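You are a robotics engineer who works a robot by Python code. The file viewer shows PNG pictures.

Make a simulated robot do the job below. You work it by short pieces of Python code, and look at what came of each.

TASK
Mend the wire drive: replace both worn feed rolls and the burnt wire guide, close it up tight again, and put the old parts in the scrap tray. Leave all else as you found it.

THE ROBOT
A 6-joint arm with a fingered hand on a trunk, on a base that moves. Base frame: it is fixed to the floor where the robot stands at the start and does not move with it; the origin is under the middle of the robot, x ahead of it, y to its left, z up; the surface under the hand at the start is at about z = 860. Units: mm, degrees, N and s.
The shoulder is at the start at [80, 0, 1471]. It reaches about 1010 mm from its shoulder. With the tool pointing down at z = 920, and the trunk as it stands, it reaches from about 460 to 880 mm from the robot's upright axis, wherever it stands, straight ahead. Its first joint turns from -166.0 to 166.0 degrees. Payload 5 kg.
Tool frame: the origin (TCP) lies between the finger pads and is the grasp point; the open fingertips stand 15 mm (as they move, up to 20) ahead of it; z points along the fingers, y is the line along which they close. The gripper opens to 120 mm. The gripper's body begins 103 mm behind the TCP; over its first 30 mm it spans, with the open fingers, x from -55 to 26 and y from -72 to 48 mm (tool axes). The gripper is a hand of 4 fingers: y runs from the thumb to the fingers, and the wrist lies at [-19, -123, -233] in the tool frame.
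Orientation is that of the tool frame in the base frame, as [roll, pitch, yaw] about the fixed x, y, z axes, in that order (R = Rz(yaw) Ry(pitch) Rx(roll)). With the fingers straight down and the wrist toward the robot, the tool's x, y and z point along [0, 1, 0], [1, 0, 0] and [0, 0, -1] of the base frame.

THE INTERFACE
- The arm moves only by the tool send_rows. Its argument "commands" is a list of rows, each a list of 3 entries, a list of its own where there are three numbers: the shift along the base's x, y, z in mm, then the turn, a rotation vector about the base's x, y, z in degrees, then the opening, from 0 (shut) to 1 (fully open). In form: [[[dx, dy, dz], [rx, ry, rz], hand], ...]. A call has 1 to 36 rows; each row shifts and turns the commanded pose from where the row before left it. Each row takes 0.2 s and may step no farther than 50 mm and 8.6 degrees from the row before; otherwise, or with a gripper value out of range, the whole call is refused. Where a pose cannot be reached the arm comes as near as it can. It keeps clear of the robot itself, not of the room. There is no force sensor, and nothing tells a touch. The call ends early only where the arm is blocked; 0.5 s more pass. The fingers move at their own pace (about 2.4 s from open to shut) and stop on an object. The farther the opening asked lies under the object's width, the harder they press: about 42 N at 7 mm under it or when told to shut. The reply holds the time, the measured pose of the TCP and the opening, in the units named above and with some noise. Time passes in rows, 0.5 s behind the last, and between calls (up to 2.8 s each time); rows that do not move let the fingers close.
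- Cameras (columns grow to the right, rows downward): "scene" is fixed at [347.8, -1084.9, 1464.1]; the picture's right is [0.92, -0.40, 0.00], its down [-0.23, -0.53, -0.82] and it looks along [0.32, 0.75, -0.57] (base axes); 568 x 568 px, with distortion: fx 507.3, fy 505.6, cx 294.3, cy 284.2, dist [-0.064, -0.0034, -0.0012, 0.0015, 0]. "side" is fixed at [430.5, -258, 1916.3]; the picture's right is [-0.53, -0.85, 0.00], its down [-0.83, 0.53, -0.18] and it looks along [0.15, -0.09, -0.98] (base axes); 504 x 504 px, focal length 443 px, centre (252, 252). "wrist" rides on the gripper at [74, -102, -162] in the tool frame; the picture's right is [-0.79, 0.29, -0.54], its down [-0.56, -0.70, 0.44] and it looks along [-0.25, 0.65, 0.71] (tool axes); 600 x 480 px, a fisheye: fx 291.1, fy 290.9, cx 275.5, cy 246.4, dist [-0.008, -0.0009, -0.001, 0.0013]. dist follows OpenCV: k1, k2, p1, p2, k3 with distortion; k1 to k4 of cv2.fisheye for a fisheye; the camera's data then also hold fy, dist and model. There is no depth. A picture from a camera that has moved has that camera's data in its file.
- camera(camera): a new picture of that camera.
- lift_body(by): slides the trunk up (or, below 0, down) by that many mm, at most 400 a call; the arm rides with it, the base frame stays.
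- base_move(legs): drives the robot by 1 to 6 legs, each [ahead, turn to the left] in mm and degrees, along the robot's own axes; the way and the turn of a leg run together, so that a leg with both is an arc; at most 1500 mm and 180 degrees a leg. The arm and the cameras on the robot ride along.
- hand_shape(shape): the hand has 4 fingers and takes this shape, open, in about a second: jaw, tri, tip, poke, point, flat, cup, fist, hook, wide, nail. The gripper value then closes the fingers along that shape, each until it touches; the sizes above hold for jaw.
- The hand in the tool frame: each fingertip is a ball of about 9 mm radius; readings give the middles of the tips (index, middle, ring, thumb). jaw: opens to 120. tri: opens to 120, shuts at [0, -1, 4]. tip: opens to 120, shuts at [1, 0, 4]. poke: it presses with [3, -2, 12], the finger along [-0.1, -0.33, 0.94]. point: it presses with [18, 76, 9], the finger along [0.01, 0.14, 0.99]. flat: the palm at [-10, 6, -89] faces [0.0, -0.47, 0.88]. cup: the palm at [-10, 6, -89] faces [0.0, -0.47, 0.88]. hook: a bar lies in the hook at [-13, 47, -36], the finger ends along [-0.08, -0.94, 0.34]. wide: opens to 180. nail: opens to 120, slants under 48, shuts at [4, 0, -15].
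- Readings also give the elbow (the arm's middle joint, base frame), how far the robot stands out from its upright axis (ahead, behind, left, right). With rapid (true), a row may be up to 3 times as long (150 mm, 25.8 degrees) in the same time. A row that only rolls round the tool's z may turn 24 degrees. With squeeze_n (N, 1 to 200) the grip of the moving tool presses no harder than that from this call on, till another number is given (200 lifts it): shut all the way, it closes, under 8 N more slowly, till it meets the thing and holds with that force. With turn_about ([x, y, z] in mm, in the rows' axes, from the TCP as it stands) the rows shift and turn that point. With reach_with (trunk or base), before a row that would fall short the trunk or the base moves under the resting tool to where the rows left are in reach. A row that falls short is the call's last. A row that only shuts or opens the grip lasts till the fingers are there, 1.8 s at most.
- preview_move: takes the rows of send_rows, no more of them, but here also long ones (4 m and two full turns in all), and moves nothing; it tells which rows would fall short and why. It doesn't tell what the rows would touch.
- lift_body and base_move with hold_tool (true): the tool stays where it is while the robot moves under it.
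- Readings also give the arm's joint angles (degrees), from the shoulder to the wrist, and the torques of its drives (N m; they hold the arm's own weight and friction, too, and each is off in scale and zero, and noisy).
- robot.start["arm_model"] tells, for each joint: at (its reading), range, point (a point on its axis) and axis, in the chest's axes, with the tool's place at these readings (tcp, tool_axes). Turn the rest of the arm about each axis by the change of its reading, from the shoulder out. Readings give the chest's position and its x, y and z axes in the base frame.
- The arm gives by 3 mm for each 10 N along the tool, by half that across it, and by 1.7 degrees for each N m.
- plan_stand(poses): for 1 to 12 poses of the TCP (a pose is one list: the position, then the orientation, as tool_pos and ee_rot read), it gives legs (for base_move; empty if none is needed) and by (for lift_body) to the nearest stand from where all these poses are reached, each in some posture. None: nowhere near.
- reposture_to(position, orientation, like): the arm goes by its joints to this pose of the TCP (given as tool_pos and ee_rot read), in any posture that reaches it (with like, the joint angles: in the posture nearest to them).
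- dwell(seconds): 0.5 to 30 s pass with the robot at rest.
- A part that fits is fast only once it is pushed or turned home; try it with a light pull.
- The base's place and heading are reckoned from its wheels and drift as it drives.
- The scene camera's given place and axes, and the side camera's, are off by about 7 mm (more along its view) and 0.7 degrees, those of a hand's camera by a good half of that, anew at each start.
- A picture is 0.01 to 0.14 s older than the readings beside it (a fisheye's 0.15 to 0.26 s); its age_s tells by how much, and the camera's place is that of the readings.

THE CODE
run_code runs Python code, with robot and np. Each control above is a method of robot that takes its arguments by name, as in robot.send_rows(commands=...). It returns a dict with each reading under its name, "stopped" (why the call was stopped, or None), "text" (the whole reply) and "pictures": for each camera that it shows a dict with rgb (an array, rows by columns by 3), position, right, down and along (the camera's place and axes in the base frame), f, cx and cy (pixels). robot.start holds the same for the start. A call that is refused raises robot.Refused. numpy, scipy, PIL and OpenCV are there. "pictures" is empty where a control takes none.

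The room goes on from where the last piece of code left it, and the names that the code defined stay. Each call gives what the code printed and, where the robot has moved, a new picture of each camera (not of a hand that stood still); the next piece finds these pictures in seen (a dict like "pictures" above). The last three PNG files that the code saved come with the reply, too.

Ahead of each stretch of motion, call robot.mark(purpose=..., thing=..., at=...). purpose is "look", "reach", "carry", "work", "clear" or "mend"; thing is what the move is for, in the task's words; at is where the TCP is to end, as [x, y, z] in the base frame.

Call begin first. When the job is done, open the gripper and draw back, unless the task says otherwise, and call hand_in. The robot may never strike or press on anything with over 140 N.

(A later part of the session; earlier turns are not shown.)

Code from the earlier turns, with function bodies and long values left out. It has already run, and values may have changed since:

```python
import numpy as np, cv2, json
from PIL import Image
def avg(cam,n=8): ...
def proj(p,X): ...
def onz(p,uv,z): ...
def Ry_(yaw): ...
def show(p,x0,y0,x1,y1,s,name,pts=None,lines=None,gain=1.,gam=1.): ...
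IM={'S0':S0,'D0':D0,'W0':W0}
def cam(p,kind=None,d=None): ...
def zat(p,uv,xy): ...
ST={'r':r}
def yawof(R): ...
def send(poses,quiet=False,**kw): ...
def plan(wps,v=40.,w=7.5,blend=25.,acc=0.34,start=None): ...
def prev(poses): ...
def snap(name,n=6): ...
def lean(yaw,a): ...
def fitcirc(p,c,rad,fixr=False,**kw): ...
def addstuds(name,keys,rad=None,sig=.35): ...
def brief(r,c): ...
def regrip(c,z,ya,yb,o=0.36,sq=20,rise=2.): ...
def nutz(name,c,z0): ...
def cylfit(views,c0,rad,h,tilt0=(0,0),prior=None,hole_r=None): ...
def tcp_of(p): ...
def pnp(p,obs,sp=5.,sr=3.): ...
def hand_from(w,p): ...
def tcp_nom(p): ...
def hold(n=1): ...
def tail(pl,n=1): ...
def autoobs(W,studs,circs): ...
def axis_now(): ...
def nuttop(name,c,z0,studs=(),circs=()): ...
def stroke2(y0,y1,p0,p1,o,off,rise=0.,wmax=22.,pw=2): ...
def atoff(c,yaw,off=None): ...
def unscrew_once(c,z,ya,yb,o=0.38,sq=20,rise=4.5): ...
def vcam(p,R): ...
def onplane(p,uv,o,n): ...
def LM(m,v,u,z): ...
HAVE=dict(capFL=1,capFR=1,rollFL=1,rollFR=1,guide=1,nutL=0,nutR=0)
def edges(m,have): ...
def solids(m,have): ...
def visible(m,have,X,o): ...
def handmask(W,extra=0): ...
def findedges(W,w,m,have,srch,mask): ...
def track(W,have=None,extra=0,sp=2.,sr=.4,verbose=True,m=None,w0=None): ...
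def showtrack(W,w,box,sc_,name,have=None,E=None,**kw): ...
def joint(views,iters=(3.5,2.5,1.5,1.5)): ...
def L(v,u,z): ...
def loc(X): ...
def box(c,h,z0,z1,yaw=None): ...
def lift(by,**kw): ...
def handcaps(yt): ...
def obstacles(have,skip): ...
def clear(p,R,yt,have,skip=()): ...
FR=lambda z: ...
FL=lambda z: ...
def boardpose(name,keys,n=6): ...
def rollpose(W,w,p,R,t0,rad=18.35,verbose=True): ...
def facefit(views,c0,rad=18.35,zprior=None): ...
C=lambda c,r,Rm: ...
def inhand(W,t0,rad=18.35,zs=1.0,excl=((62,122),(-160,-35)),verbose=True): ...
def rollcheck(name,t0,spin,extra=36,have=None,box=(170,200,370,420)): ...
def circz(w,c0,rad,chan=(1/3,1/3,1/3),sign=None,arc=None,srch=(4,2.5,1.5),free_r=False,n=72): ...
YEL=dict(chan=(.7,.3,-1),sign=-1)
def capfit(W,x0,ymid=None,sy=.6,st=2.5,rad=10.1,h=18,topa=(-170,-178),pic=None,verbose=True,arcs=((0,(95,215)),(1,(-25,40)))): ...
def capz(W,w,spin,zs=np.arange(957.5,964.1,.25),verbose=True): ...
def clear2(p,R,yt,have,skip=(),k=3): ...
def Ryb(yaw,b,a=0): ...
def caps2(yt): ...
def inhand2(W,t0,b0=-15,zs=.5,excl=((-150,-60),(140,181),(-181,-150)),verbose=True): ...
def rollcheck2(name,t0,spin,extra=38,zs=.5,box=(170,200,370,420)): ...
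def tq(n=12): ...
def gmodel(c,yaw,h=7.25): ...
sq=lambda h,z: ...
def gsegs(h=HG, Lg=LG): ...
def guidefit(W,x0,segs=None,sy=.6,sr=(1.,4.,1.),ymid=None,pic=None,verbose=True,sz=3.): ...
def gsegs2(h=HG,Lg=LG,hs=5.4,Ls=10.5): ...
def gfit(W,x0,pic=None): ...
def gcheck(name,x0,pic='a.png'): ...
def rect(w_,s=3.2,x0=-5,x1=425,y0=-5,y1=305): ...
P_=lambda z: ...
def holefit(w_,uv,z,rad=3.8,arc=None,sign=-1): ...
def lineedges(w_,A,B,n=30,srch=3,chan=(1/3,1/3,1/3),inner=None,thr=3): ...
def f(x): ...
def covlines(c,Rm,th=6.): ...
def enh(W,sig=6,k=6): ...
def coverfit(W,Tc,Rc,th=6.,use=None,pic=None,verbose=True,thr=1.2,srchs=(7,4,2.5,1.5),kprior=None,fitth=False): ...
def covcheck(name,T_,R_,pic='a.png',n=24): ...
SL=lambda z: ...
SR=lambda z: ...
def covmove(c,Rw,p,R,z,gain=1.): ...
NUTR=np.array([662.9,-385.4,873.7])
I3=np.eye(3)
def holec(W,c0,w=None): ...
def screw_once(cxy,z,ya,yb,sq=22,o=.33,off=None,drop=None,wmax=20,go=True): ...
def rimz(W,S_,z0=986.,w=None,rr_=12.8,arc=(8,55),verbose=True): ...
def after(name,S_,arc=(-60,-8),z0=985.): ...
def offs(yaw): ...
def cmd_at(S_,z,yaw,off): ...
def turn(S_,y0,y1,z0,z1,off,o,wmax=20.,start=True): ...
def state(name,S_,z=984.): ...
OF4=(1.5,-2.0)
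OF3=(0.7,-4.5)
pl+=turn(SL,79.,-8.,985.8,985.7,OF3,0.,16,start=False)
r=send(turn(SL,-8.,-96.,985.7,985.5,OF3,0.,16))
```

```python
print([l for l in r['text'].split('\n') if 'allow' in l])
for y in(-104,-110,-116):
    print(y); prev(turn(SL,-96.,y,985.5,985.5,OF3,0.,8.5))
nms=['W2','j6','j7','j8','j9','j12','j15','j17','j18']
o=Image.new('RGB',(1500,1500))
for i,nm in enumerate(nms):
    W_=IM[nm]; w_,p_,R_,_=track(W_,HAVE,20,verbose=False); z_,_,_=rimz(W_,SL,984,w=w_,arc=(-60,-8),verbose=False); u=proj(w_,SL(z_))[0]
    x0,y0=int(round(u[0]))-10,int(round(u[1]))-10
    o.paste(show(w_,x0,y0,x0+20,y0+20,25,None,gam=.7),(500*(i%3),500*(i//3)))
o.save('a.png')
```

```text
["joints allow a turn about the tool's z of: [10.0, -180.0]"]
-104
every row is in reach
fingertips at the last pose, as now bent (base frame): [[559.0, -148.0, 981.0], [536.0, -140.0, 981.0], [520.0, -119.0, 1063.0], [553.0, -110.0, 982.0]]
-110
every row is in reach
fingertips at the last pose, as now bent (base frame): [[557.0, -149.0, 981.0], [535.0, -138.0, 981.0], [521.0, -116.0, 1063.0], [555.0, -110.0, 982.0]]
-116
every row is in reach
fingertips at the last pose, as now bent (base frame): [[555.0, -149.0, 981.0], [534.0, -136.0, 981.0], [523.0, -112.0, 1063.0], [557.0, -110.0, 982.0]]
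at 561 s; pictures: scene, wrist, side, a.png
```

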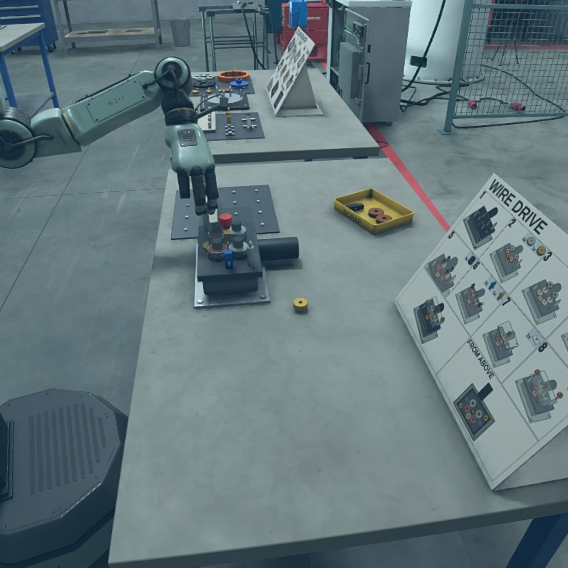

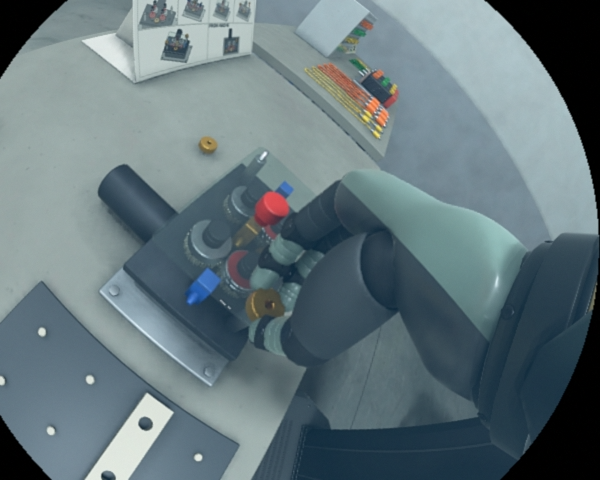

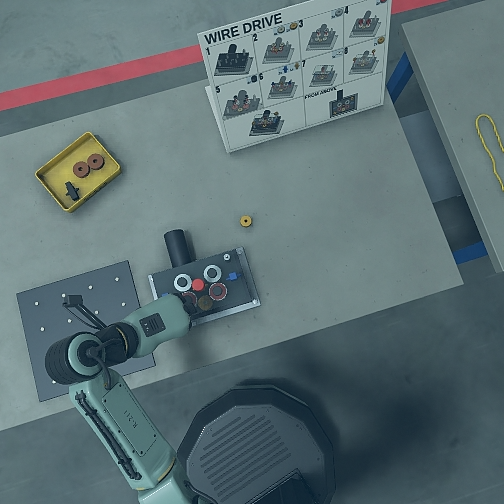

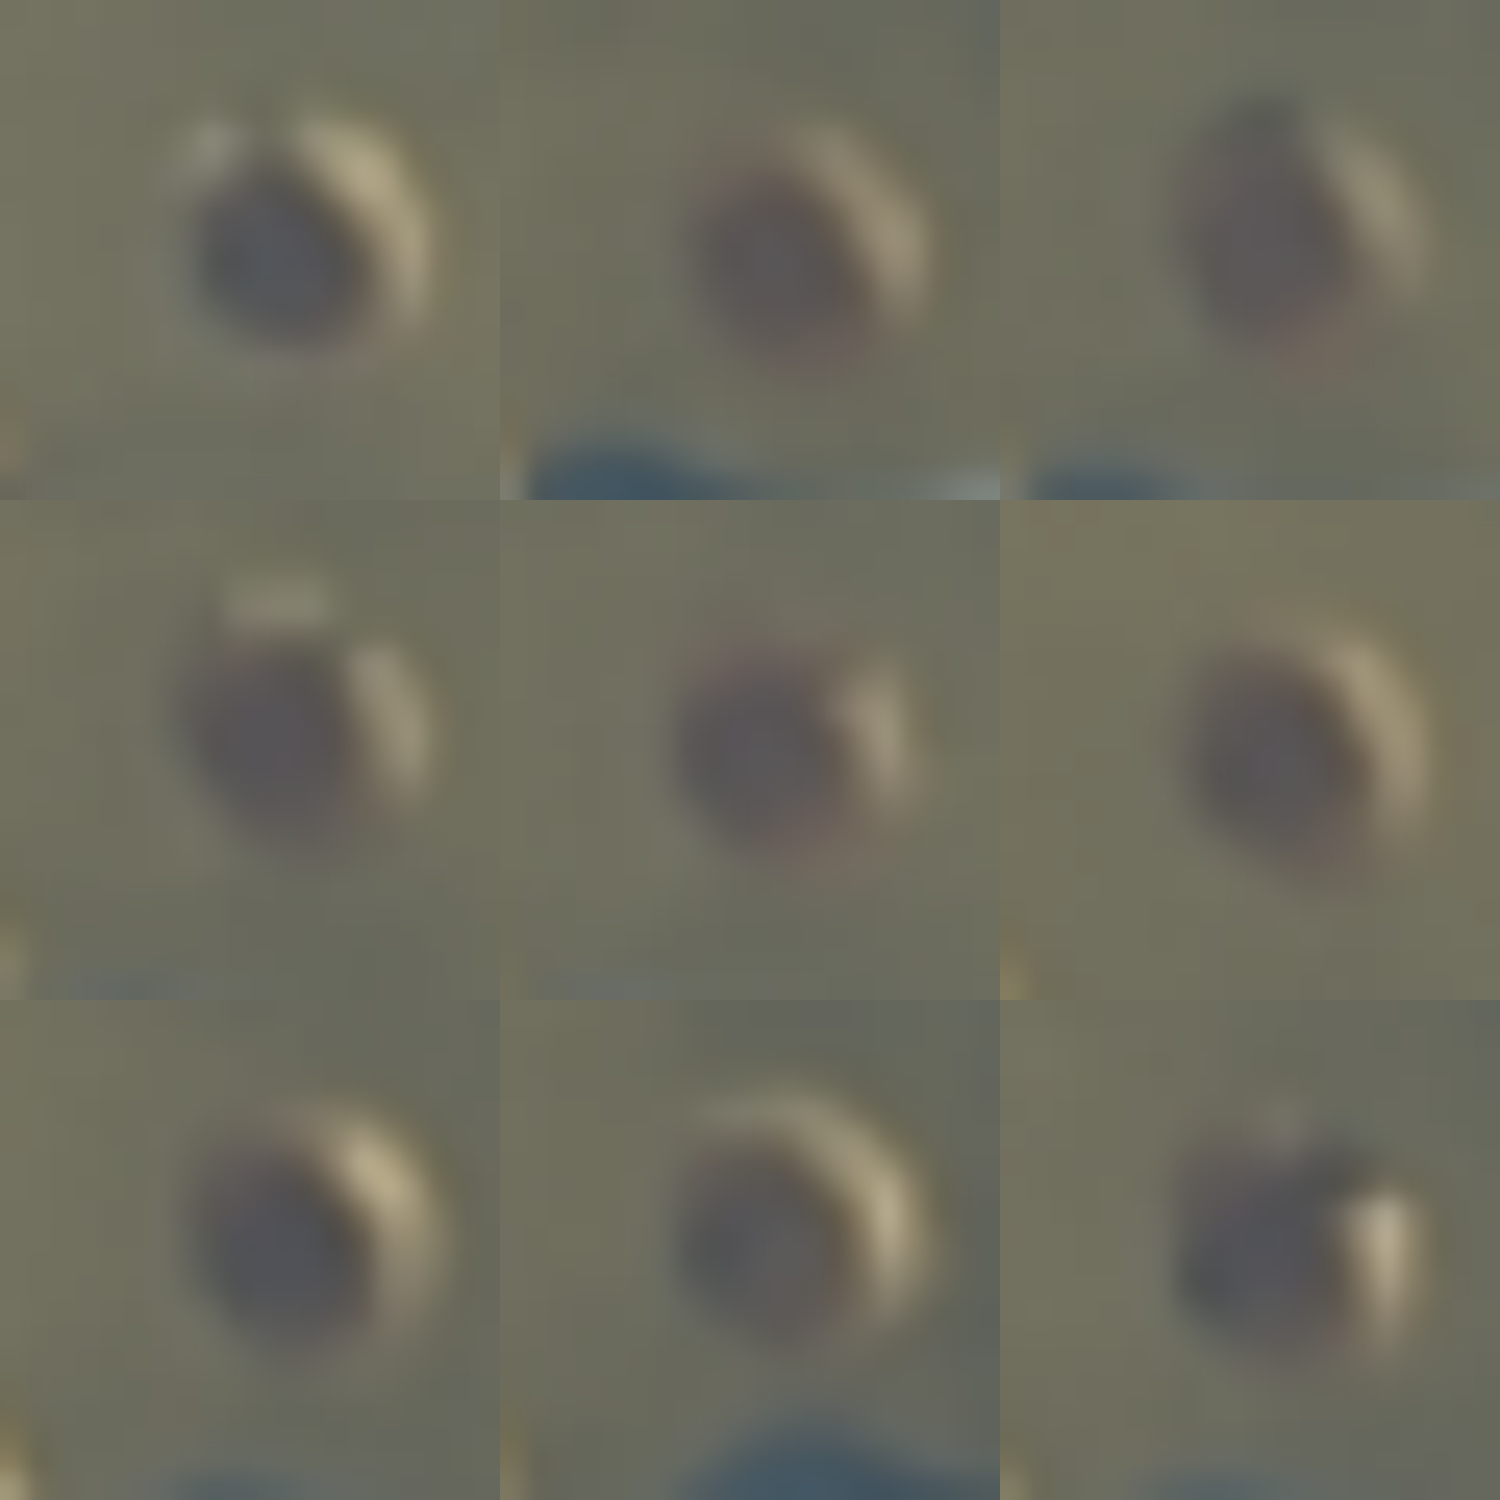

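```python
OF5=(0.8,-3.0)
pl=[(ST['p'],ST['R'],0.)]*2+turn(SL,-96.,-107.,985.5,985.3,OF5,0.,5.)
r=send(pl,squeeze_n=45); state('j19',SL,982.5);
```

```text
t 563.1 pos [ 544.8 -127.7  985.1] yaw -107.1 err [-6.7  5.7  0.2] [-0.4  0.1 -0.1] w 10.1 stop None trunk 30.0
   tips [[11.2, 17.4, 4.3], [-13.9, -2.5, -1.8], [-32.8, -5.3, -78.2], [-9.0, -13.1, 0.5]] q [0.6, 15.9, 0.0, 91.7, -39.5, -114.0, 92.0] tq [1.79, 27.23, -1.49, 11.67, -2.42, 3.69, 0.58]
   axis in tool [ 6.94 -2.23  2.36] tcp-cmd [-5.16  3.65 -0.08] rot err [-0.48 -0.29  0.45]
   hole [ 553.6 -129.6  981.9] 41.0
at 563 s; pictures: scene, wrist, side, a.png
```

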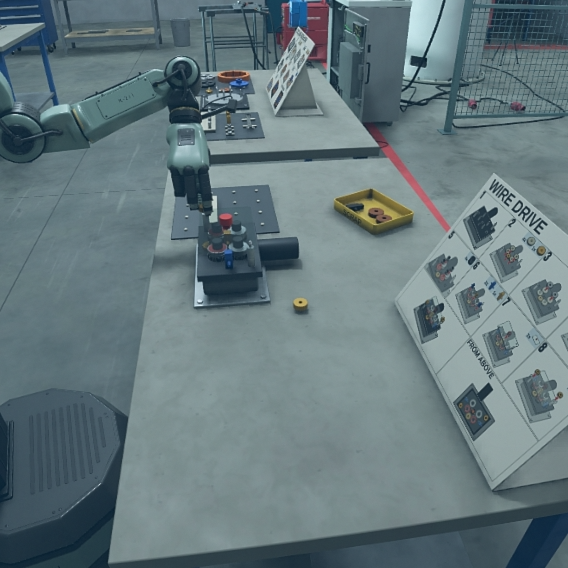

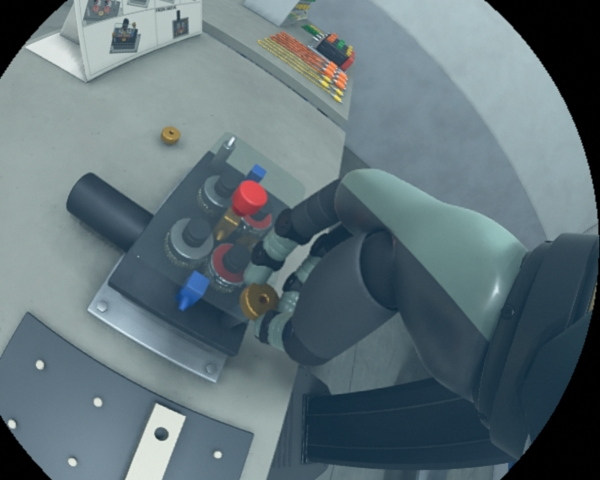

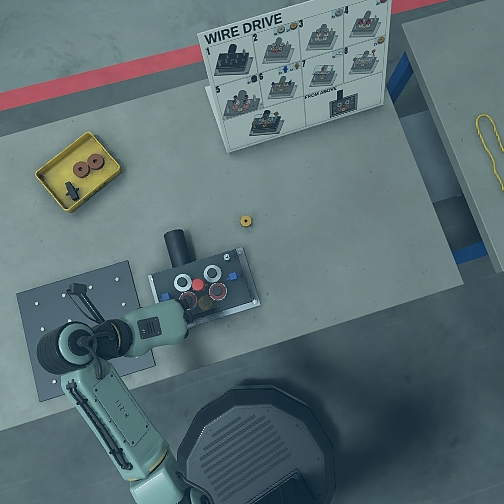

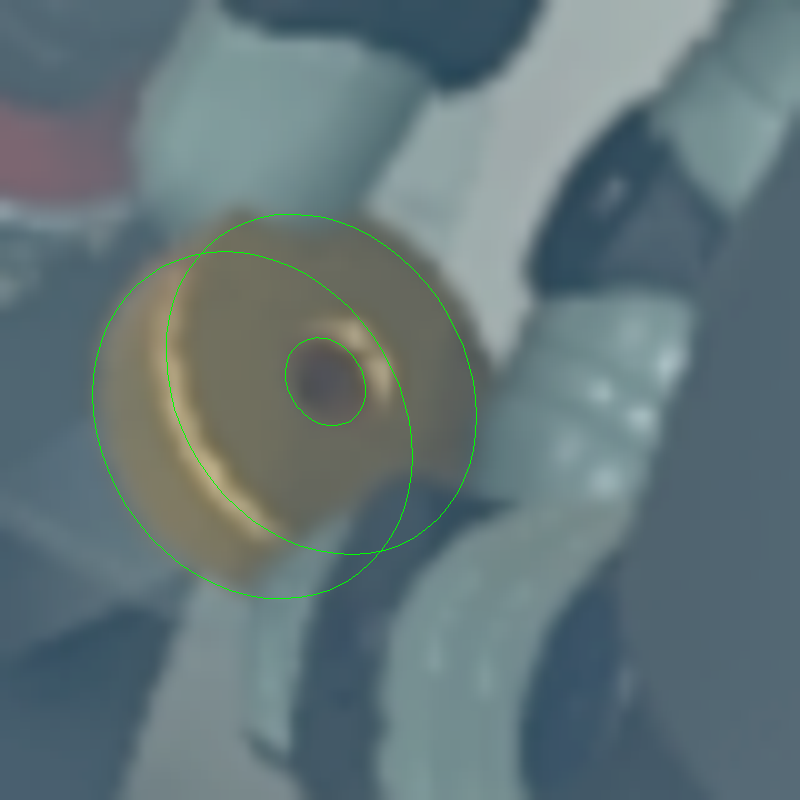

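```python
robot.mark(purpose='mend',thing='left cover nut',at=[553.6,-131,984.8])
OF6=(-0.6,-2.5)
pl=[(ST['p'],ST['R'],.30)]+tail(turn(SL,-107.,-66.,984.9,984.9,OF6,.30,14),2)
r=send(pl); state('j20',SL,982.5); rimz(IM['j20'],SL,983,arc=(-60,-8));
```

```text
t 566.0 pos [ 554.1 -130.6  985. ] yaw -65.7 err [-0.6  2.3  0.5] [-0.3  0.1  0.3] w 37.4 stop None trunk 30.0
   tips [[10.9, 27.4, 5.4], [-12.3, 26.7, 5.1], [-33.4, -7.6, -65.8], [-0.9, -27.6, 3.3]] q [3.7, 5.3, 0.0, 106.0, -32.4, -91.5, 55.2] tq [-0.07, 14.91, -1.48, 8.93, -0.6, 0.77, -0.17]
   axis in tool [-0.52 -3.55  2.49] tcp-cmd [0.83 0.23 0.51] rot err [-0.2  -0.23 -0.16]
   hole [ 553.8 -129.7  983. ] 49.0
   rim z 982.86 contrast 21.7 yaw -66.2 tcp [ 555.5 -132.7  985. ]
at 566 s; pictures: scene, wrist, side, a.png
```

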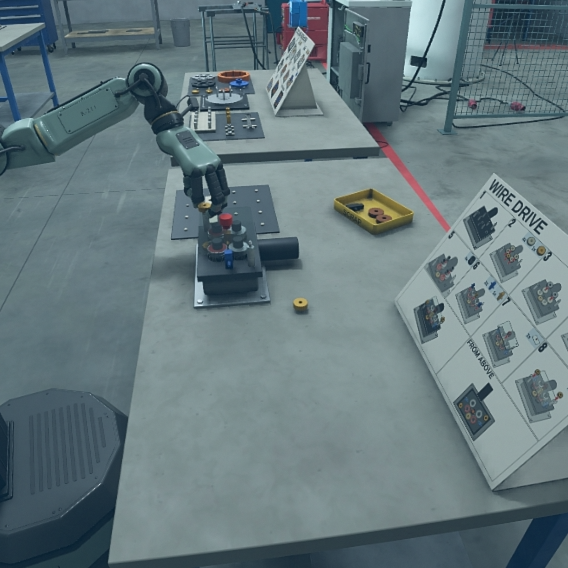

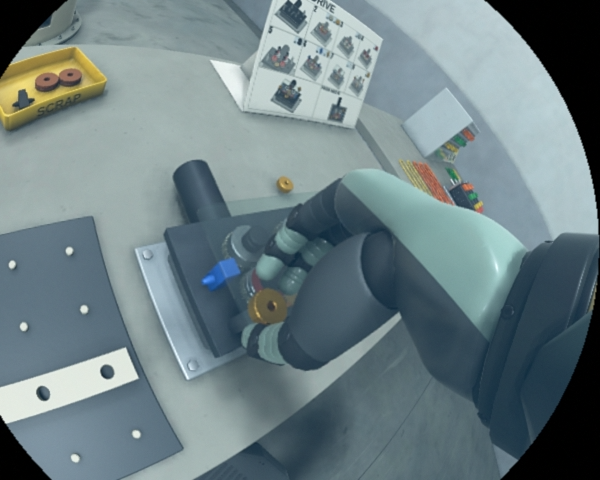

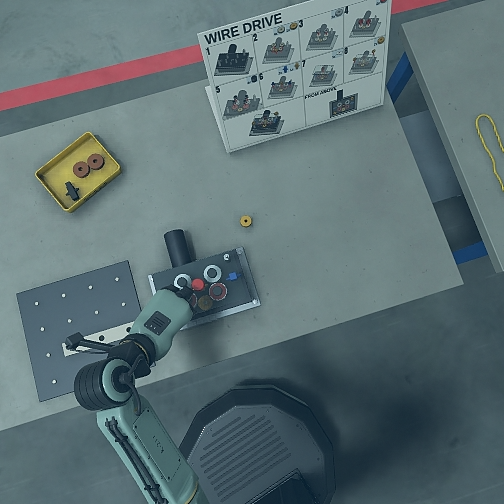

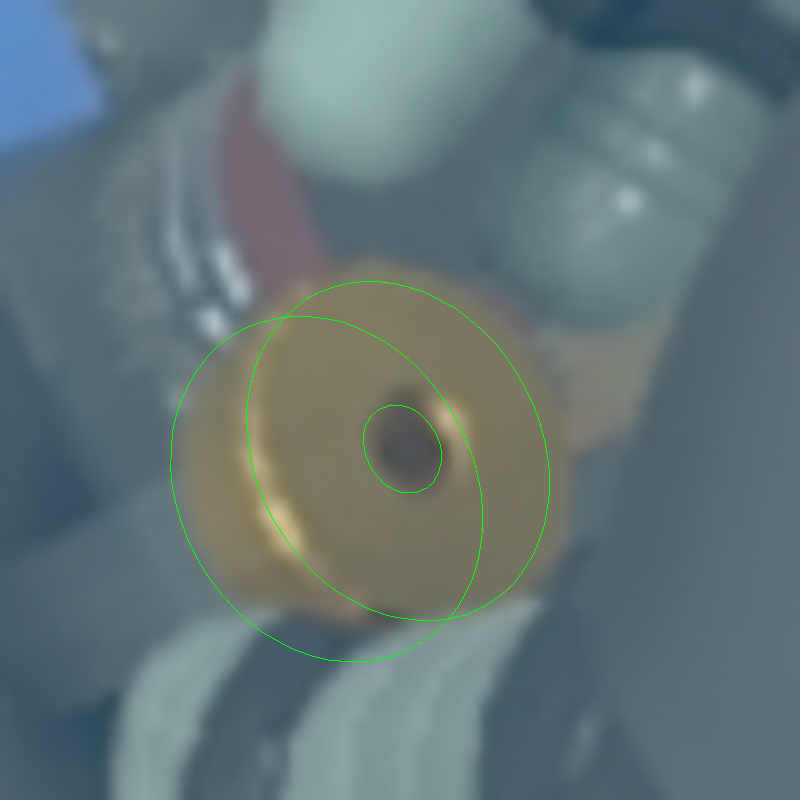

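```python
robot.mark(purpose='work',thing='left cover nut',at=[553.6,-131,984.8])
r=send([(ST['p'],ST['R'],0.)]*2,squeeze_n=38); state('j21',SL,982.5)
r=send(turn(SL,-66.,-81.,984.9,984.9,OF6,0.,6.)); state('j22',SL,982.5);
```

```text
t 567.7 pos [ 554.2 -130.8  985. ] yaw -65.8 err [-0.5  2.1  0.5] [-0.3  0.1  0.2] w 16.0 stop None trunk 30.0
   tips [[11.2, 11.5, 4.6], [-10.8, 14.3, 4.1], [-33.1, -8.5, -69.0], [-0.1, -23.9, 3.3]] q [3.7, 5.4, 0.0, 106.0, -32.4, -91.6, 55.3] tq [-0.9, 14.2, -1.5, 9.09, -0.16, 0.58, -0.16]
   axis in tool [-0.61 -4.51  3.3 ] tcp-cmd [ 1.33 -0.58  1.34] rot err [-0.43 -0.32  0.34]
   hole [ 553.5 -129.6  982.6] 42.0
t 569.2 pos [ 556.5 -129.5  984.6] yaw -80.7 err [2.4 3.6 0.1] [-0.2 -0.1  0.3] w 10.2 stop None trunk 30.0
   tips [[14.2, 5.3, 2.8], [-9.6, 15.7, 4.8], [-33.1, -4.9, -77.2], [-0.4, -20.9, 2.8]] q [1.5, 9.4, 0.0, 101.1, -37.0, -99.8, 69.2] tq [-0.31, 12.31, -1.78, 7.55, -0.67, -1.71, -0.3]
   axis in tool [-2.89 -3.57  3.  ] tcp-cmd [2.93 0.45 1.04] rot err [-0.36 -0.26  0.22]
   hole [ 553.7 -129.7  981.9] 36.0
at 569 s; pictures: scene, wrist, side, a.png
```

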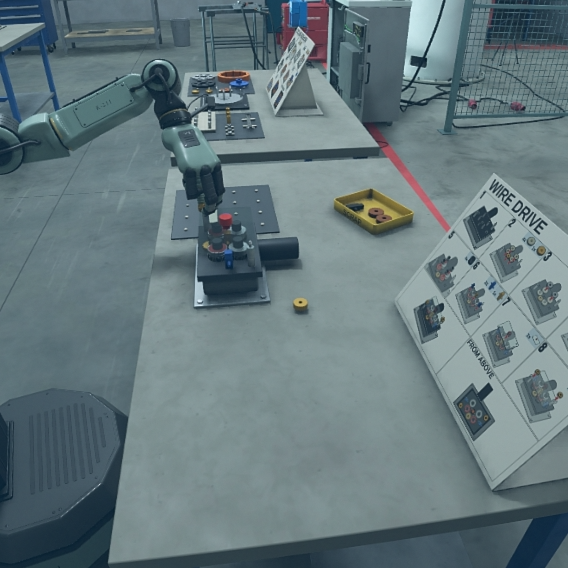

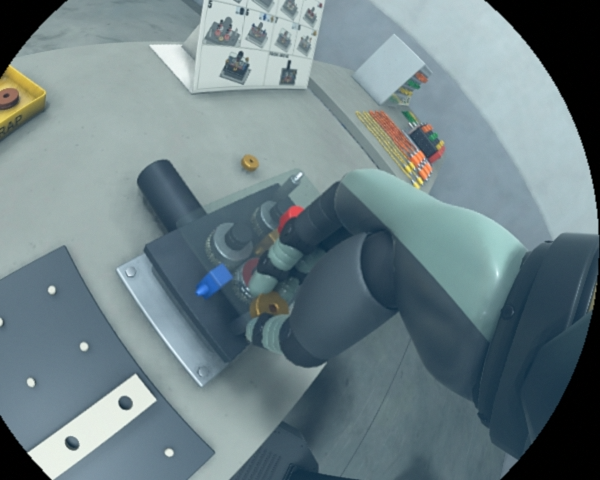

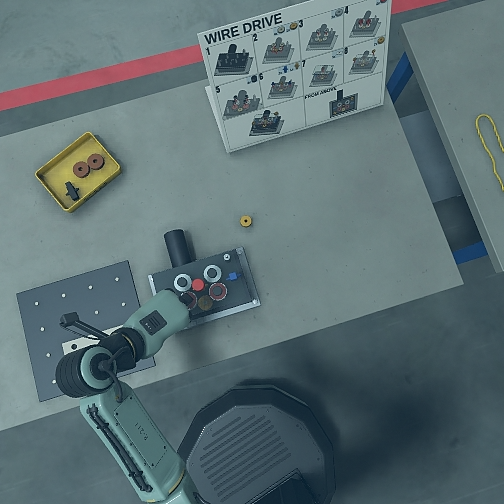

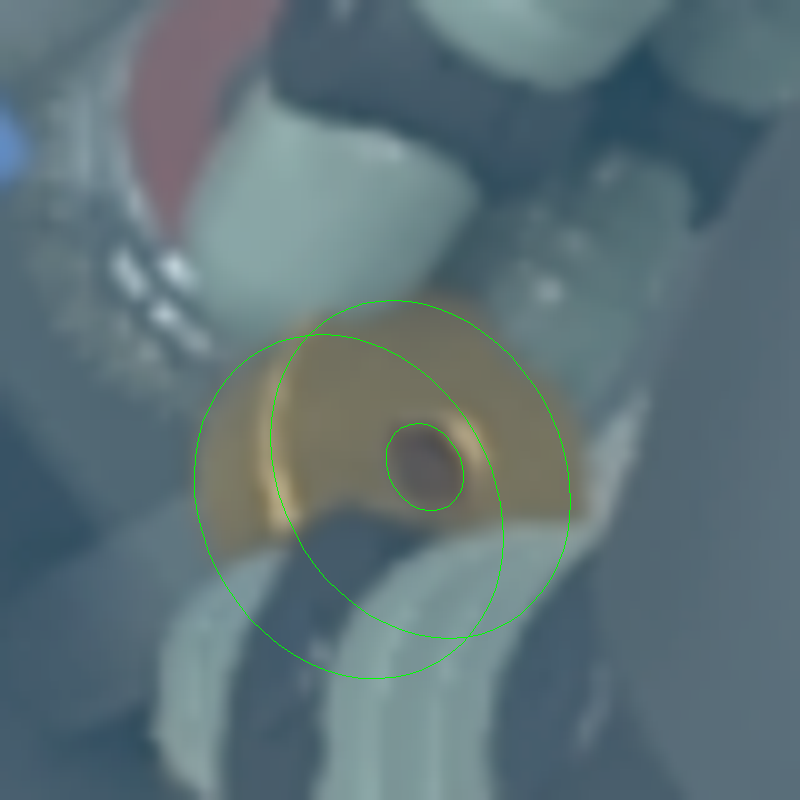

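```python
def nutfit(W_,S_,z0,verbose=False):
    if 'tips' not in W_: W_['tips']=IM['j7']['tips']
    w_,p_,R_,E_=track(W_,HAVE,20,verbose=False); u,a=holec(W_,S_(z0),w_); return zat(w_,u,S_(985)),round(a),round(yawof(R_)),p_.round(1),len(E_[0])
for nm,z0 in [('W1',983),('W2',983),('W3',983),('W4',984),('W5',984),('W6',984),('Wx',985),('W7',985),('W8',985),('W9',986),('W10',986),('W11',987),('j4',994),('j5',988),('j13',984),('j6',986),('j7',986),('j8',985),('j9',985),('j12',984),('j15',983),('j17',983),('j18',983),('j20',983)]:
    try: print(nm,IM[nm].get('clock',''),*nutfit(IM[nm],SL,z0))
    except Exception as e: print(nm,repr(e))
print(IM['S0'].keys(), IM['S0']['rgb'].dtype, IM['S2']['rgb'].dtype)
```

```text
W1  [ 553.6 -129.7  982. ] 34 -92 [ 557.5 -129.2 1026.9] 173
W2  [ 553.5 -129.6  982.8] 36 -95 [ 555.2 -133.8  985.4] 165
W3  [ 553.5 -129.5  983.5] 56 78 [ 550.7 -129.4  984. ] 139
W4  [ 553.4 -129.4  983.9] 54 76 [ 554.2 -125.7  985.4] 143
W5  [ 553.4 -129.4  984. ] 53 78 [ 552.9 -125.4  986.2] 145
W6  [ 553.1 -129.1  984.7] 60 80 [ 554.6 -124.8  986.3] 153
Wx  [ 553.  -129.5  986.1] 95 82 [ 598.8 -290.2  994.8] 172
W7 IndexError('boolean index did not match indexed array along axis 0; size of axis is 0 but size of corresponding boolean axis is 19')
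W8 IndexError('boolean index did not match indexed array along axis 0; size of axis is 0 but size of corresponding boolean axis is 19')
W9  [ 554.2 -129.1  973.2] 33 -158 [ 592.9 -303.3  982.6] 136
W10 IndexError('boolean index did not match indexed array along axis 0; size of axis is 0 but size of corresponding boolean axis is 19')
W11  [ 554.4 -129.2  995.1] 104 -46 [ 597.4 -297.   984. ] 259
j4  [ 553.5 -129.5  994.2] 58 79 [ 553.8 -128.4  995.1] 144
j5  [ 553.2 -129.3  988.1] 61 79 [ 553.1 -128.8  989.9] 141
j13  [ 553.1 -129.2  984.6] 60 79 [ 556.5 -125.7  985.6] 133
j6  [ 553.7 -129.7  986.2] 31 -96 [ 553.6 -131.4  989. ] 173
j7  [ 554.4 -130.3  986.6] 49 -96 [ 553.2 -131.   987. ] 167
j8  [ 553.6 -129.7  985.1] 42 -96 [ 552.5 -130.5  985.1] 171
j9  [ 553.8 -129.8  985. ] 34 -96 [ 553.3 -131.5  985. ] 163
j12  [ 553.6 -129.6  983.8] 40 -96 [ 553.3 -133.6  985.2] 166
j15  [ 553.7 -129.7  983.1] 38 -96 [ 550.1 -133.5  985.8] 167
j17  [ 553.6 -129.6  982.1] 36 -96 [ 547.7 -129.3  985.7] 166
j18  [ 554.  -130.   983.2] 44 -95 [ 552.4 -132.7  985.9] 168
j20  [ 553.8 -129.7  983. ] 49 -66 [ 555.5 -132.7  985. ] 88
dict_keys(['position', 'right', 'down', 'along', 'f', 'cx', 'cy', 'fy', 'dist', 'model', 'age_s', 'rgb', 'ims']) uint8 uint8
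at 569 s; pictures: none, as the robot has not moved
```

```python
OF3=(0.7,-4.5)
pl=[(ST['p'],ST['R'],.36)]+tail(turn(SL,-81.,6.,985.0,985.0,OF3,.36,20),2)
r=send(pl)
S,_=avg('scene',40); IM['S3']=S
s=cam(S,'S') if False else None
S0=IM['S0']; print(len(S0['ims']))
def crop(S,x0,y0,x1,y1,sc):
    im=np.mean([i.astype(np.float32) for i in S['ims']],0)[y0:y1,x0:x1]
    return Image.fromarray(np.clip(255*(im/255)**.8,0,255).astype(np.uint8)).resize(((x1-x0)*sc,(y1-y0)*sc),Image.BICUBIC)
o=Image.new('RGB',(1600,1000)); o.paste(crop(S0,190,195,240,257,16),(0,0)); o.paste(crop(S,190,195,240,257,16),(800,0)); o.save('a.png')
```

```text
t 572.4 pos [ 558.4 -128.9  986.2] yaw 6.1 err [0.7 3.6 1.6] [ 0.1 -0.2  0.1] w 42.4 stop None trunk 30.0
   tips [[11.4, 29.3, 4.6], [-11.1, 31.7, 5.2], [-32.6, -8.1, -65.1], [0.4, -32.0, 3.4]] q [24.4, 3.3, 0.0, 108.6, 18.2, -79.3, -28.6] tq [-0.4, 15.39, -1.66, 10.69, 0.66, 1.18, -0.08]
8
at 572 s; pictures: scene, wrist, side, a.png
```

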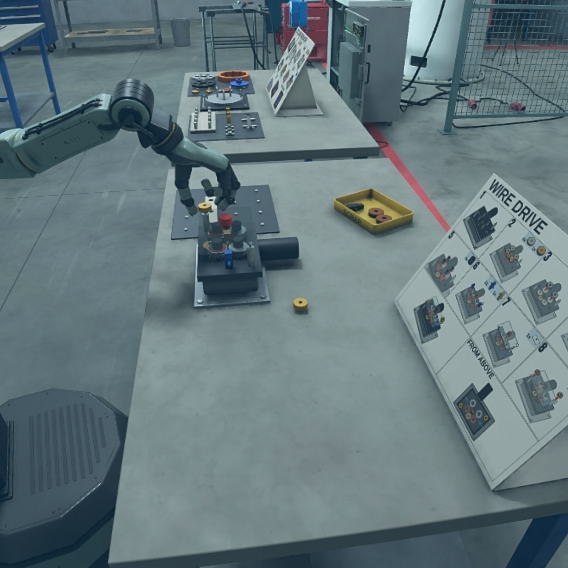

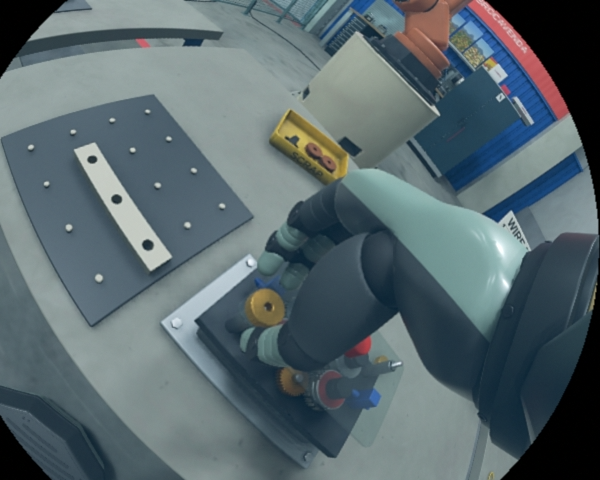

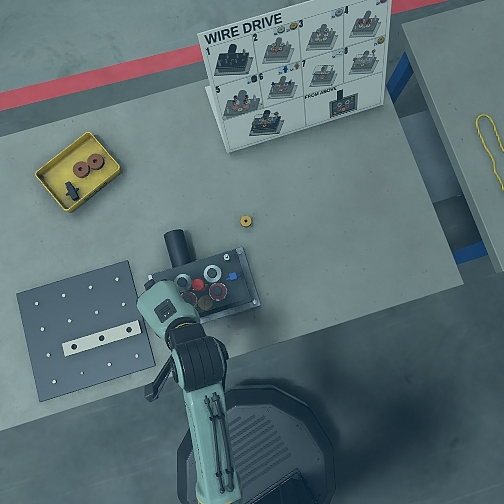

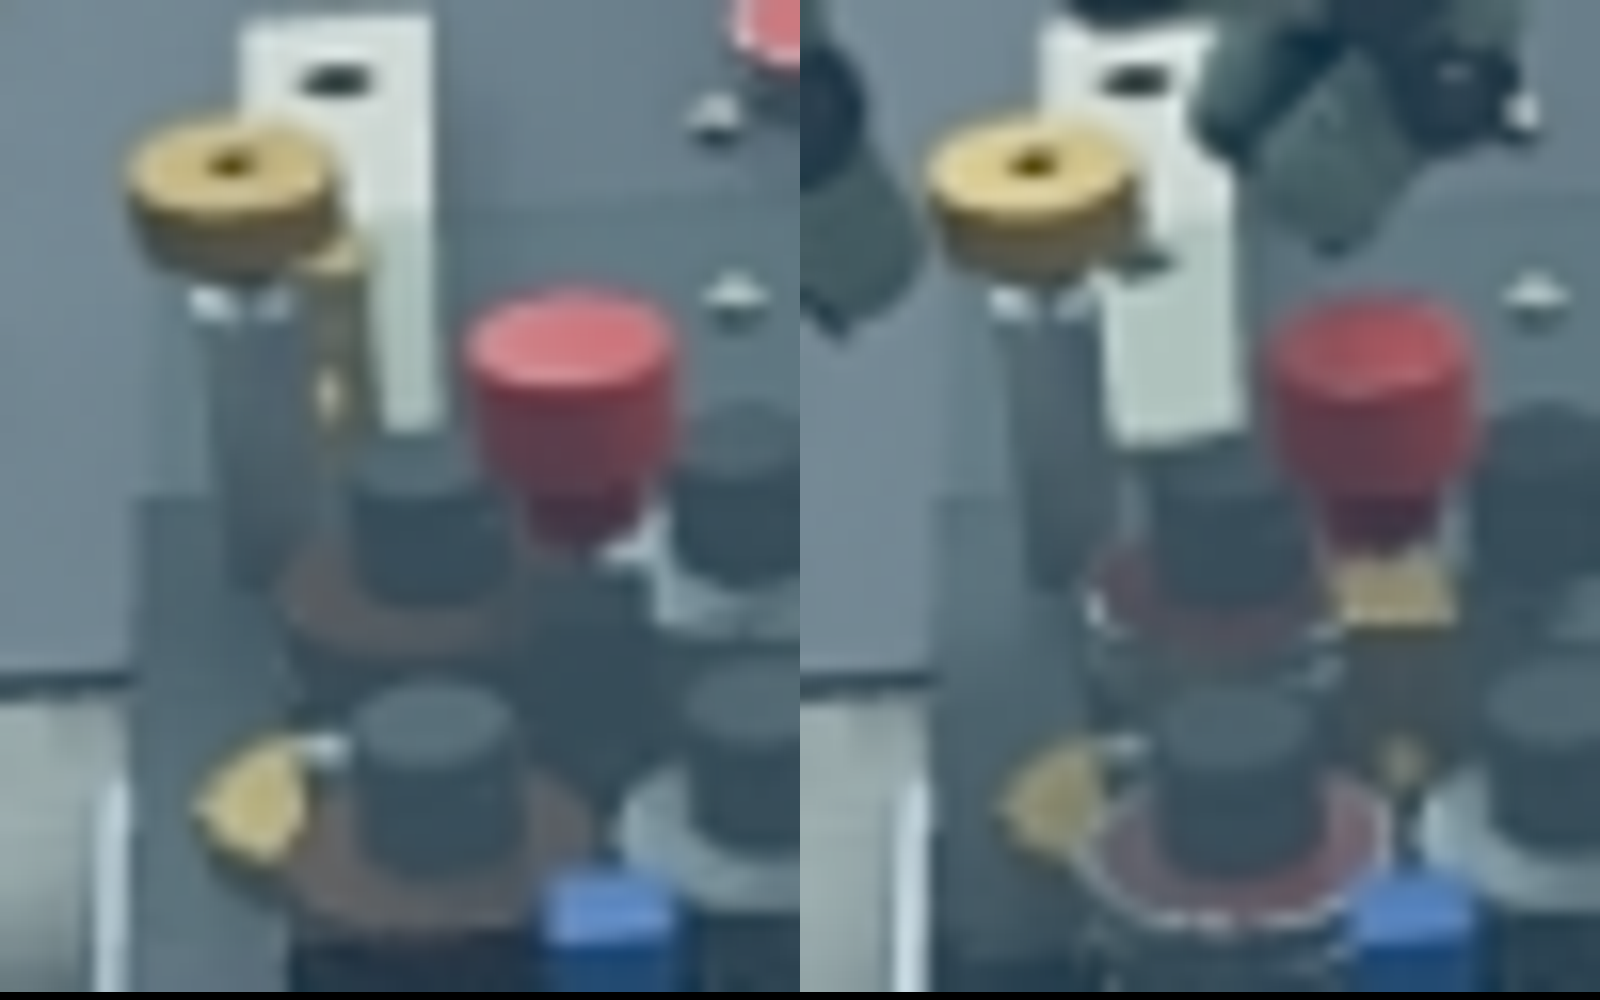

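```python
def lin(S): return (np.mean([i.astype(np.float32) for i in S['ims']],0)/255)**2.2
def lum(S): return np.mean([i.astype(np.float32) for i in S['ims']],0)@np.array([.299,.587,.114],np.float32)
np.set_printoptions(linewidth=220,suppress=True)
for S_ in(S0,S):
    print(lum(S_)[200:216,197:213].round(0).astype(int))
```

```text
[[112 112 111 111 110 110 106 116 179 207 205 161  76  48  47  78]
 [112 112 111 109 109 107 107 118 181 206 206 209 199 185 184 194]
 [112 110 109 113 121 125 135 148 187 190 187 195 207 208 209 206]
 [110 113 128 146 164 172 173 175 172 164 162 168 181 191 205 204]
 [112 131 164 169 170 166 141 113 122 151 163 165 163 165 192 203]
 [116 148 173 167 167 155  91  56  97 149 164 168 167 146 172 205]
 [112 131 170 171 170 170 165 160 165 167 169 172 168 110 146 207]
 [105  78 118 153 165 169 168 170 166 157 149 123  91  72 142 210]
 [108  66  53  62  74  95  96  92  78  75  68  64  63  63 113 192]
 [111  79  53  54  56  57  59  60  59  62  62  64  63  68 110 155]
 [112  93  60  56  59  59  62  62  63  64  64  66  67 101 145 140]
 [113 107  79  60  58  57  60  61  63  63  65  89 113 144 152 128]
 [112 112 104  94  87  76  65  55  47  52  77  78  80  85  83  81]
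 [112 111 106  99 104 173 158 104  74  93 113  90  73  71  70  73]
 [111 109 105  98  98 140 153 126  92 110 118  86  74  75  75  75]
 [111 110 104  99  97  88  86  93  78  78  74  73  75  82  80  75]]
[[112 112 111 110 110 109 106 115 180 208 205 162  77  45  45  79]
 [112 111 110 109 108 106 108 119 182 206 207 209 198 183 184 196]
 [112 109 108 114 123 131 147 157 193 197 196 199 206 208 207 208]
 [110 114 137 160 178 192 195 190 188 183 180 181 189 198 204 205]
 [110 141 185 191 190 184 161 115 124 163 180 178 176 180 193 205]
 [118 170 194 189 188 174 103  52  84 163 182 183 181 161 171 205]
 [115 149 195 193 191 191 183 179 182 188 187 186 154  87 143 208]
 [105  83 134 178 187 192 191 191 188 178 154 110  70  68 140 210]
 [ 89  70  55  68  83 108 110 111 102  87  74  67  68  64 114 202]
 [ 79  82  53  56  61  63  63  64  65  65  67  70  72  72 115 181]
 [ 73  93  59  60  64  64  65  66  67  69  68  71  71  72  87 121]
 [ 80 106  78  63  63  62  64  65  68  67  67  93  76  62  56  69]
 [ 98 113 102  92  87  73  64  61  57  52  84 159 155 103 121 148]
 [113 112 105  99 105 170 152  98  66 100 129 139 185 180 182 180]
 [113 111 105  99 100 136 143 114  83 118 117 106 182 178 177 176]
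 [112 110 105 100  98  83  83  89  74  74  69  88 184 177 174 175]]
at 572 s; pictures: none, as the robot has not moved
```

```python
OF7=(0.6,-3.5)
pl=[(ST['p'],ST['R'],0.)]*2+turn(SL,6.,-40.,985.0,984.9,OF7,0.,14.)
r=send(pl,squeeze_n=36); state('j23',SL,982.5);
```

```text
t 575.7 pos [ 556.7 -129.3  984.3] yaw -39.4 err [ 1.3  4.6 -0.2] [ 0.1 -0.5  0.6] w 9.3 stop None trunk 30.0
   tips [[13.4, 8.6, 3.4], [-13.9, 10.6, 3.7], [-32.7, -5.1, -77.6], [-6.4, -22.3, 1.5]] q [10.4, 0.6, 0.0, 111.5, -17.2, -78.7, 27.4] tq [0.45, 13.05, -1.71, 10.86, -1.62, 0.6, -0.12]
   axis in tool [  5.96 -11.76   0.42] tcp-cmd [ 3.62 -7.73 -2.44] rot err [ 4.54 -1.1   1.12]
   hole [ 551.6 -130.3  995.5] 51.0
at 576 s; pictures: scene, wrist, side, a.png
```

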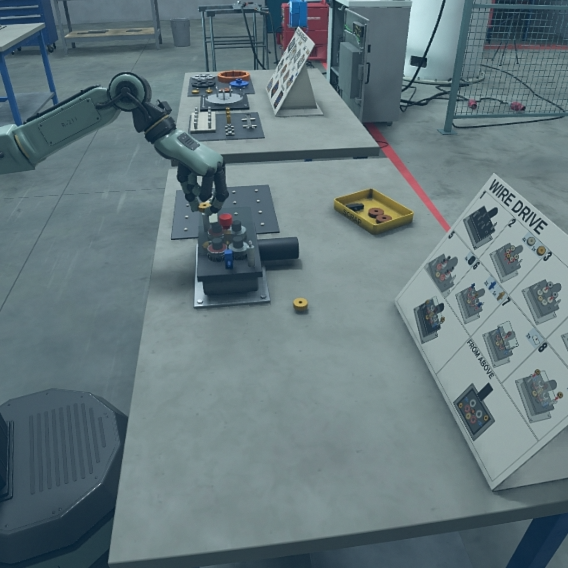

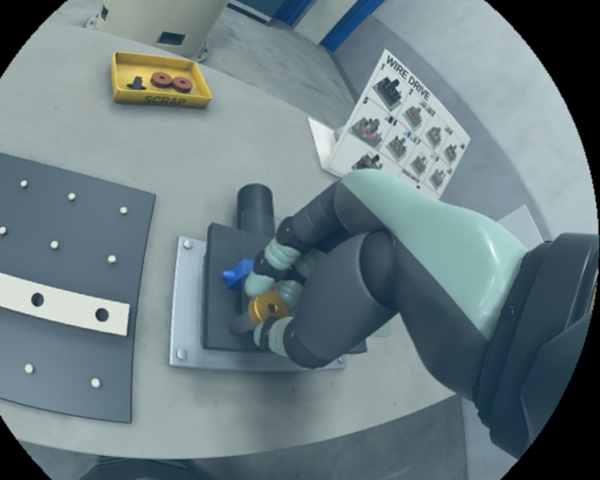

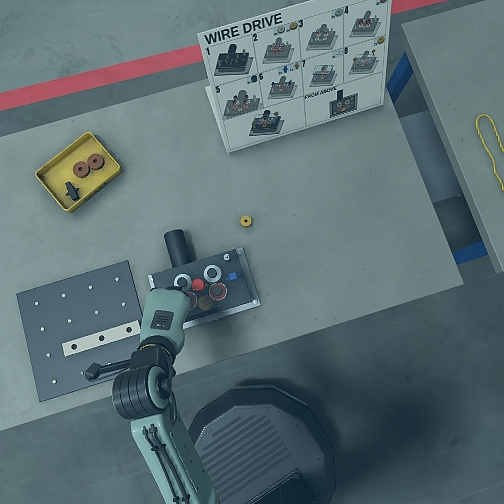

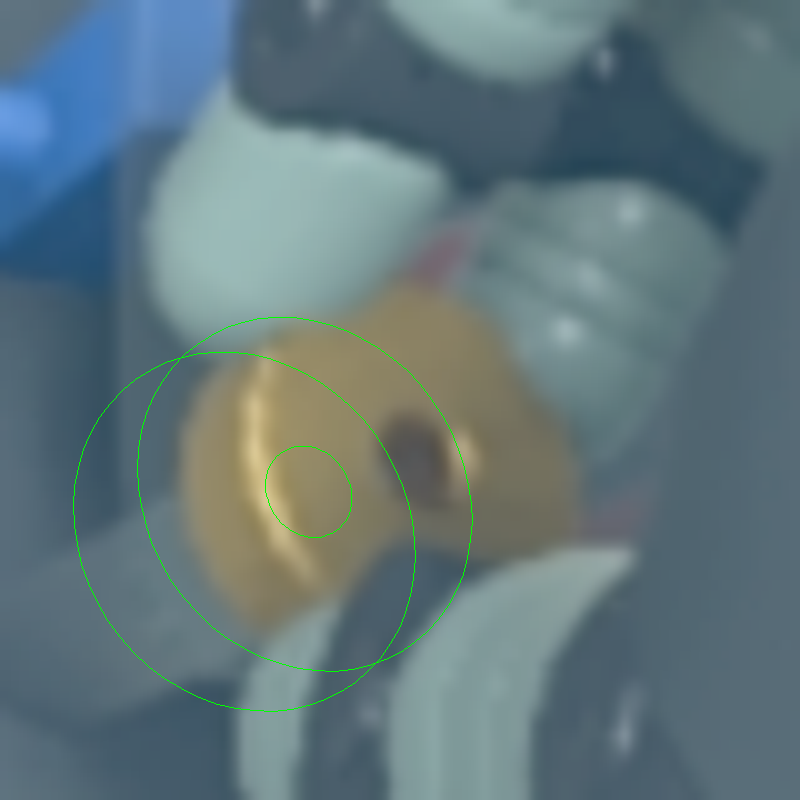

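```python
HAVE['nutL']=1 if 'nutL' in HAVE else HAVE.get('nutL',1); print(HAVE)
p0=ST['p'].copy(); R0=ST['R']
g=np.r_[NUTR[:2]-Ry_(-30.)[:2,:2]@[0,-3.]-[1.,2.5],922.]
pl=[(p0,R0,.38)]
pl2=plan([(p0+[0,0,44],None,.40,22),(np.r_[g[:2]+[-8,22],1030],-30.,.40),(g,-30.,.40,32)],v=44,blend=30,start=(p0,R0,.38))
rr=prev(pl+pl2); print(len(pl2))
for x in pl2: print(x[0].round(0),round(yawof(x[1])),end='; ')
if 'every row' in rr['text']:
    robot.mark(purpose='reach',thing='right cover nut',at=[663,-385,875])
    r=send(tail(pl+pl2,2))
    W=snap('k1',12); w=cam(W); p,R=hand_from(w,W)
    cn,rn,e_,n_=circz(w,NUTR,13.5,**YEL); u,a=holec(W,cn,w); X=onz(w,u,873.7); print(cn,rn,X,(X-p)@R,p-ST['p'])
    uu=u.round().astype(int)
    show(w,uu[0]-30,uu[1]-30,uu[0]+30,uu[1]+30,12,'a.png',lines=[C(cn,13.5,I3),C(cn-[0,0,10],13.5,I3),C(cn,3,I3)],gam=.8)
    S,_=avg('scene',40); IM['S4']=S; print(lum(S)[200:216,197:213].round(0).astype(int))
```

```text
{'capFL': 1, 'capFR': 1, 'rollFL': 1, 'rollFR': 1, 'guide': 1, 'nutL': 1, 'nutR': 0}
every row is in reach
fingertips at the last pose, as now bent (base frame): [[678.0, -379.0, 918.0], [667.0, -404.0, 918.0], [643.0, -412.0, 1000.0], [642.0, -381.0, 920.0]]
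14
[ 555. -134.  991.] -40; [ 555. -134. 1009.] -40; [ 559. -142. 1027.] -40; [ 571. -170. 1029.] -38; [ 587. -207. 1029.] -37; [ 603. -244. 1029.] -35; [ 619. -282. 1029.] -34; [ 636. -319. 1030.] -32; [ 651. -355. 1027.] -30; [ 658. -372. 1005.] -30; [ 661. -378.  976.] -30; [ 663. -384.  947.] -30; [ 664. -388.  928.] -30; [ 664. -389.  922.] -30; t 580.5 pos [ 663.6 -388.4  923.6] yaw -30.0 err [-0.9  1.   1.6] [-0.2  0.1 -0. ] w 47.9 stop None trunk 30.0
   tips [[12.1, 32.6, 5.3], [-11.9, 32.7, 4.8], [-33.1, -9.8, -64.4], [0.2, -33.9, 2.9]] q [36.3, 30.6, 0.0, 58.5, 4.8, -52.2, -8.0] tq [-0.58, 26.89, -1.58, 10.95, 0.27, 1.47, -0.04]
[ 664.78218293 -384.99206014  873.7       ] 13.84569696707061 [ 664.90788671 -385.2443067   873.7       ] [ 2.40315897 -3.09348559 48.81989614] [1.69245435 0.53588087 0.52600606]
[[112 112 111 110 110 110 106 116 180 208 205 161  76  48  46  78]
 [112 112 111 108 108 106 104 120 182 206 207 209 198 184 183 194]
 [112 109 108 115 127 131 132 158 195 199 198 202 206 208 207 206]
 [110 114 138 162 186 196 197 195 193 188 186 186 192 199 203 203]
 [112 144 188 195 194 189 168 126 127 167 186 184 184 187 193 203]
 [120 174 199 193 192 180 108  55  87 170 188 187 188 174 174 205]
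 [113 149 200 198 195 195 187 183 187 194 193 192 181 113 144 207]
 [104  78 138 183 191 196 196 196 193 184 180 157 123  73 141 210]
 [108  65  57  68  81 107 111 110  99  86  75  67  66  62 117 202]
 [111  78  51  53  56  59  61  61  61  63  64  65  67  70 116 181]
 [113  89  55  55  60  61  64  64  65  67  66  68  66  69  88 121]
 [114 106  76  59  60  59  63  65  66  65  65  91  73  60  56  69]
 [112 112 103  91  86  73  65  60  56  53  72 156 156 104 121 149]
 [112 112 105  99 104 173 158 101  70  91 102 131 185 180 182 180]
 [111 112 105  99  99 138 151 124  90 104 108 107 183 179 177 176]
 [111 111 105 100  98  86  85  91  77  77  72  90 184 177 174 175]]
at 581 s; pictures: scene, wrist, side, a.png
```

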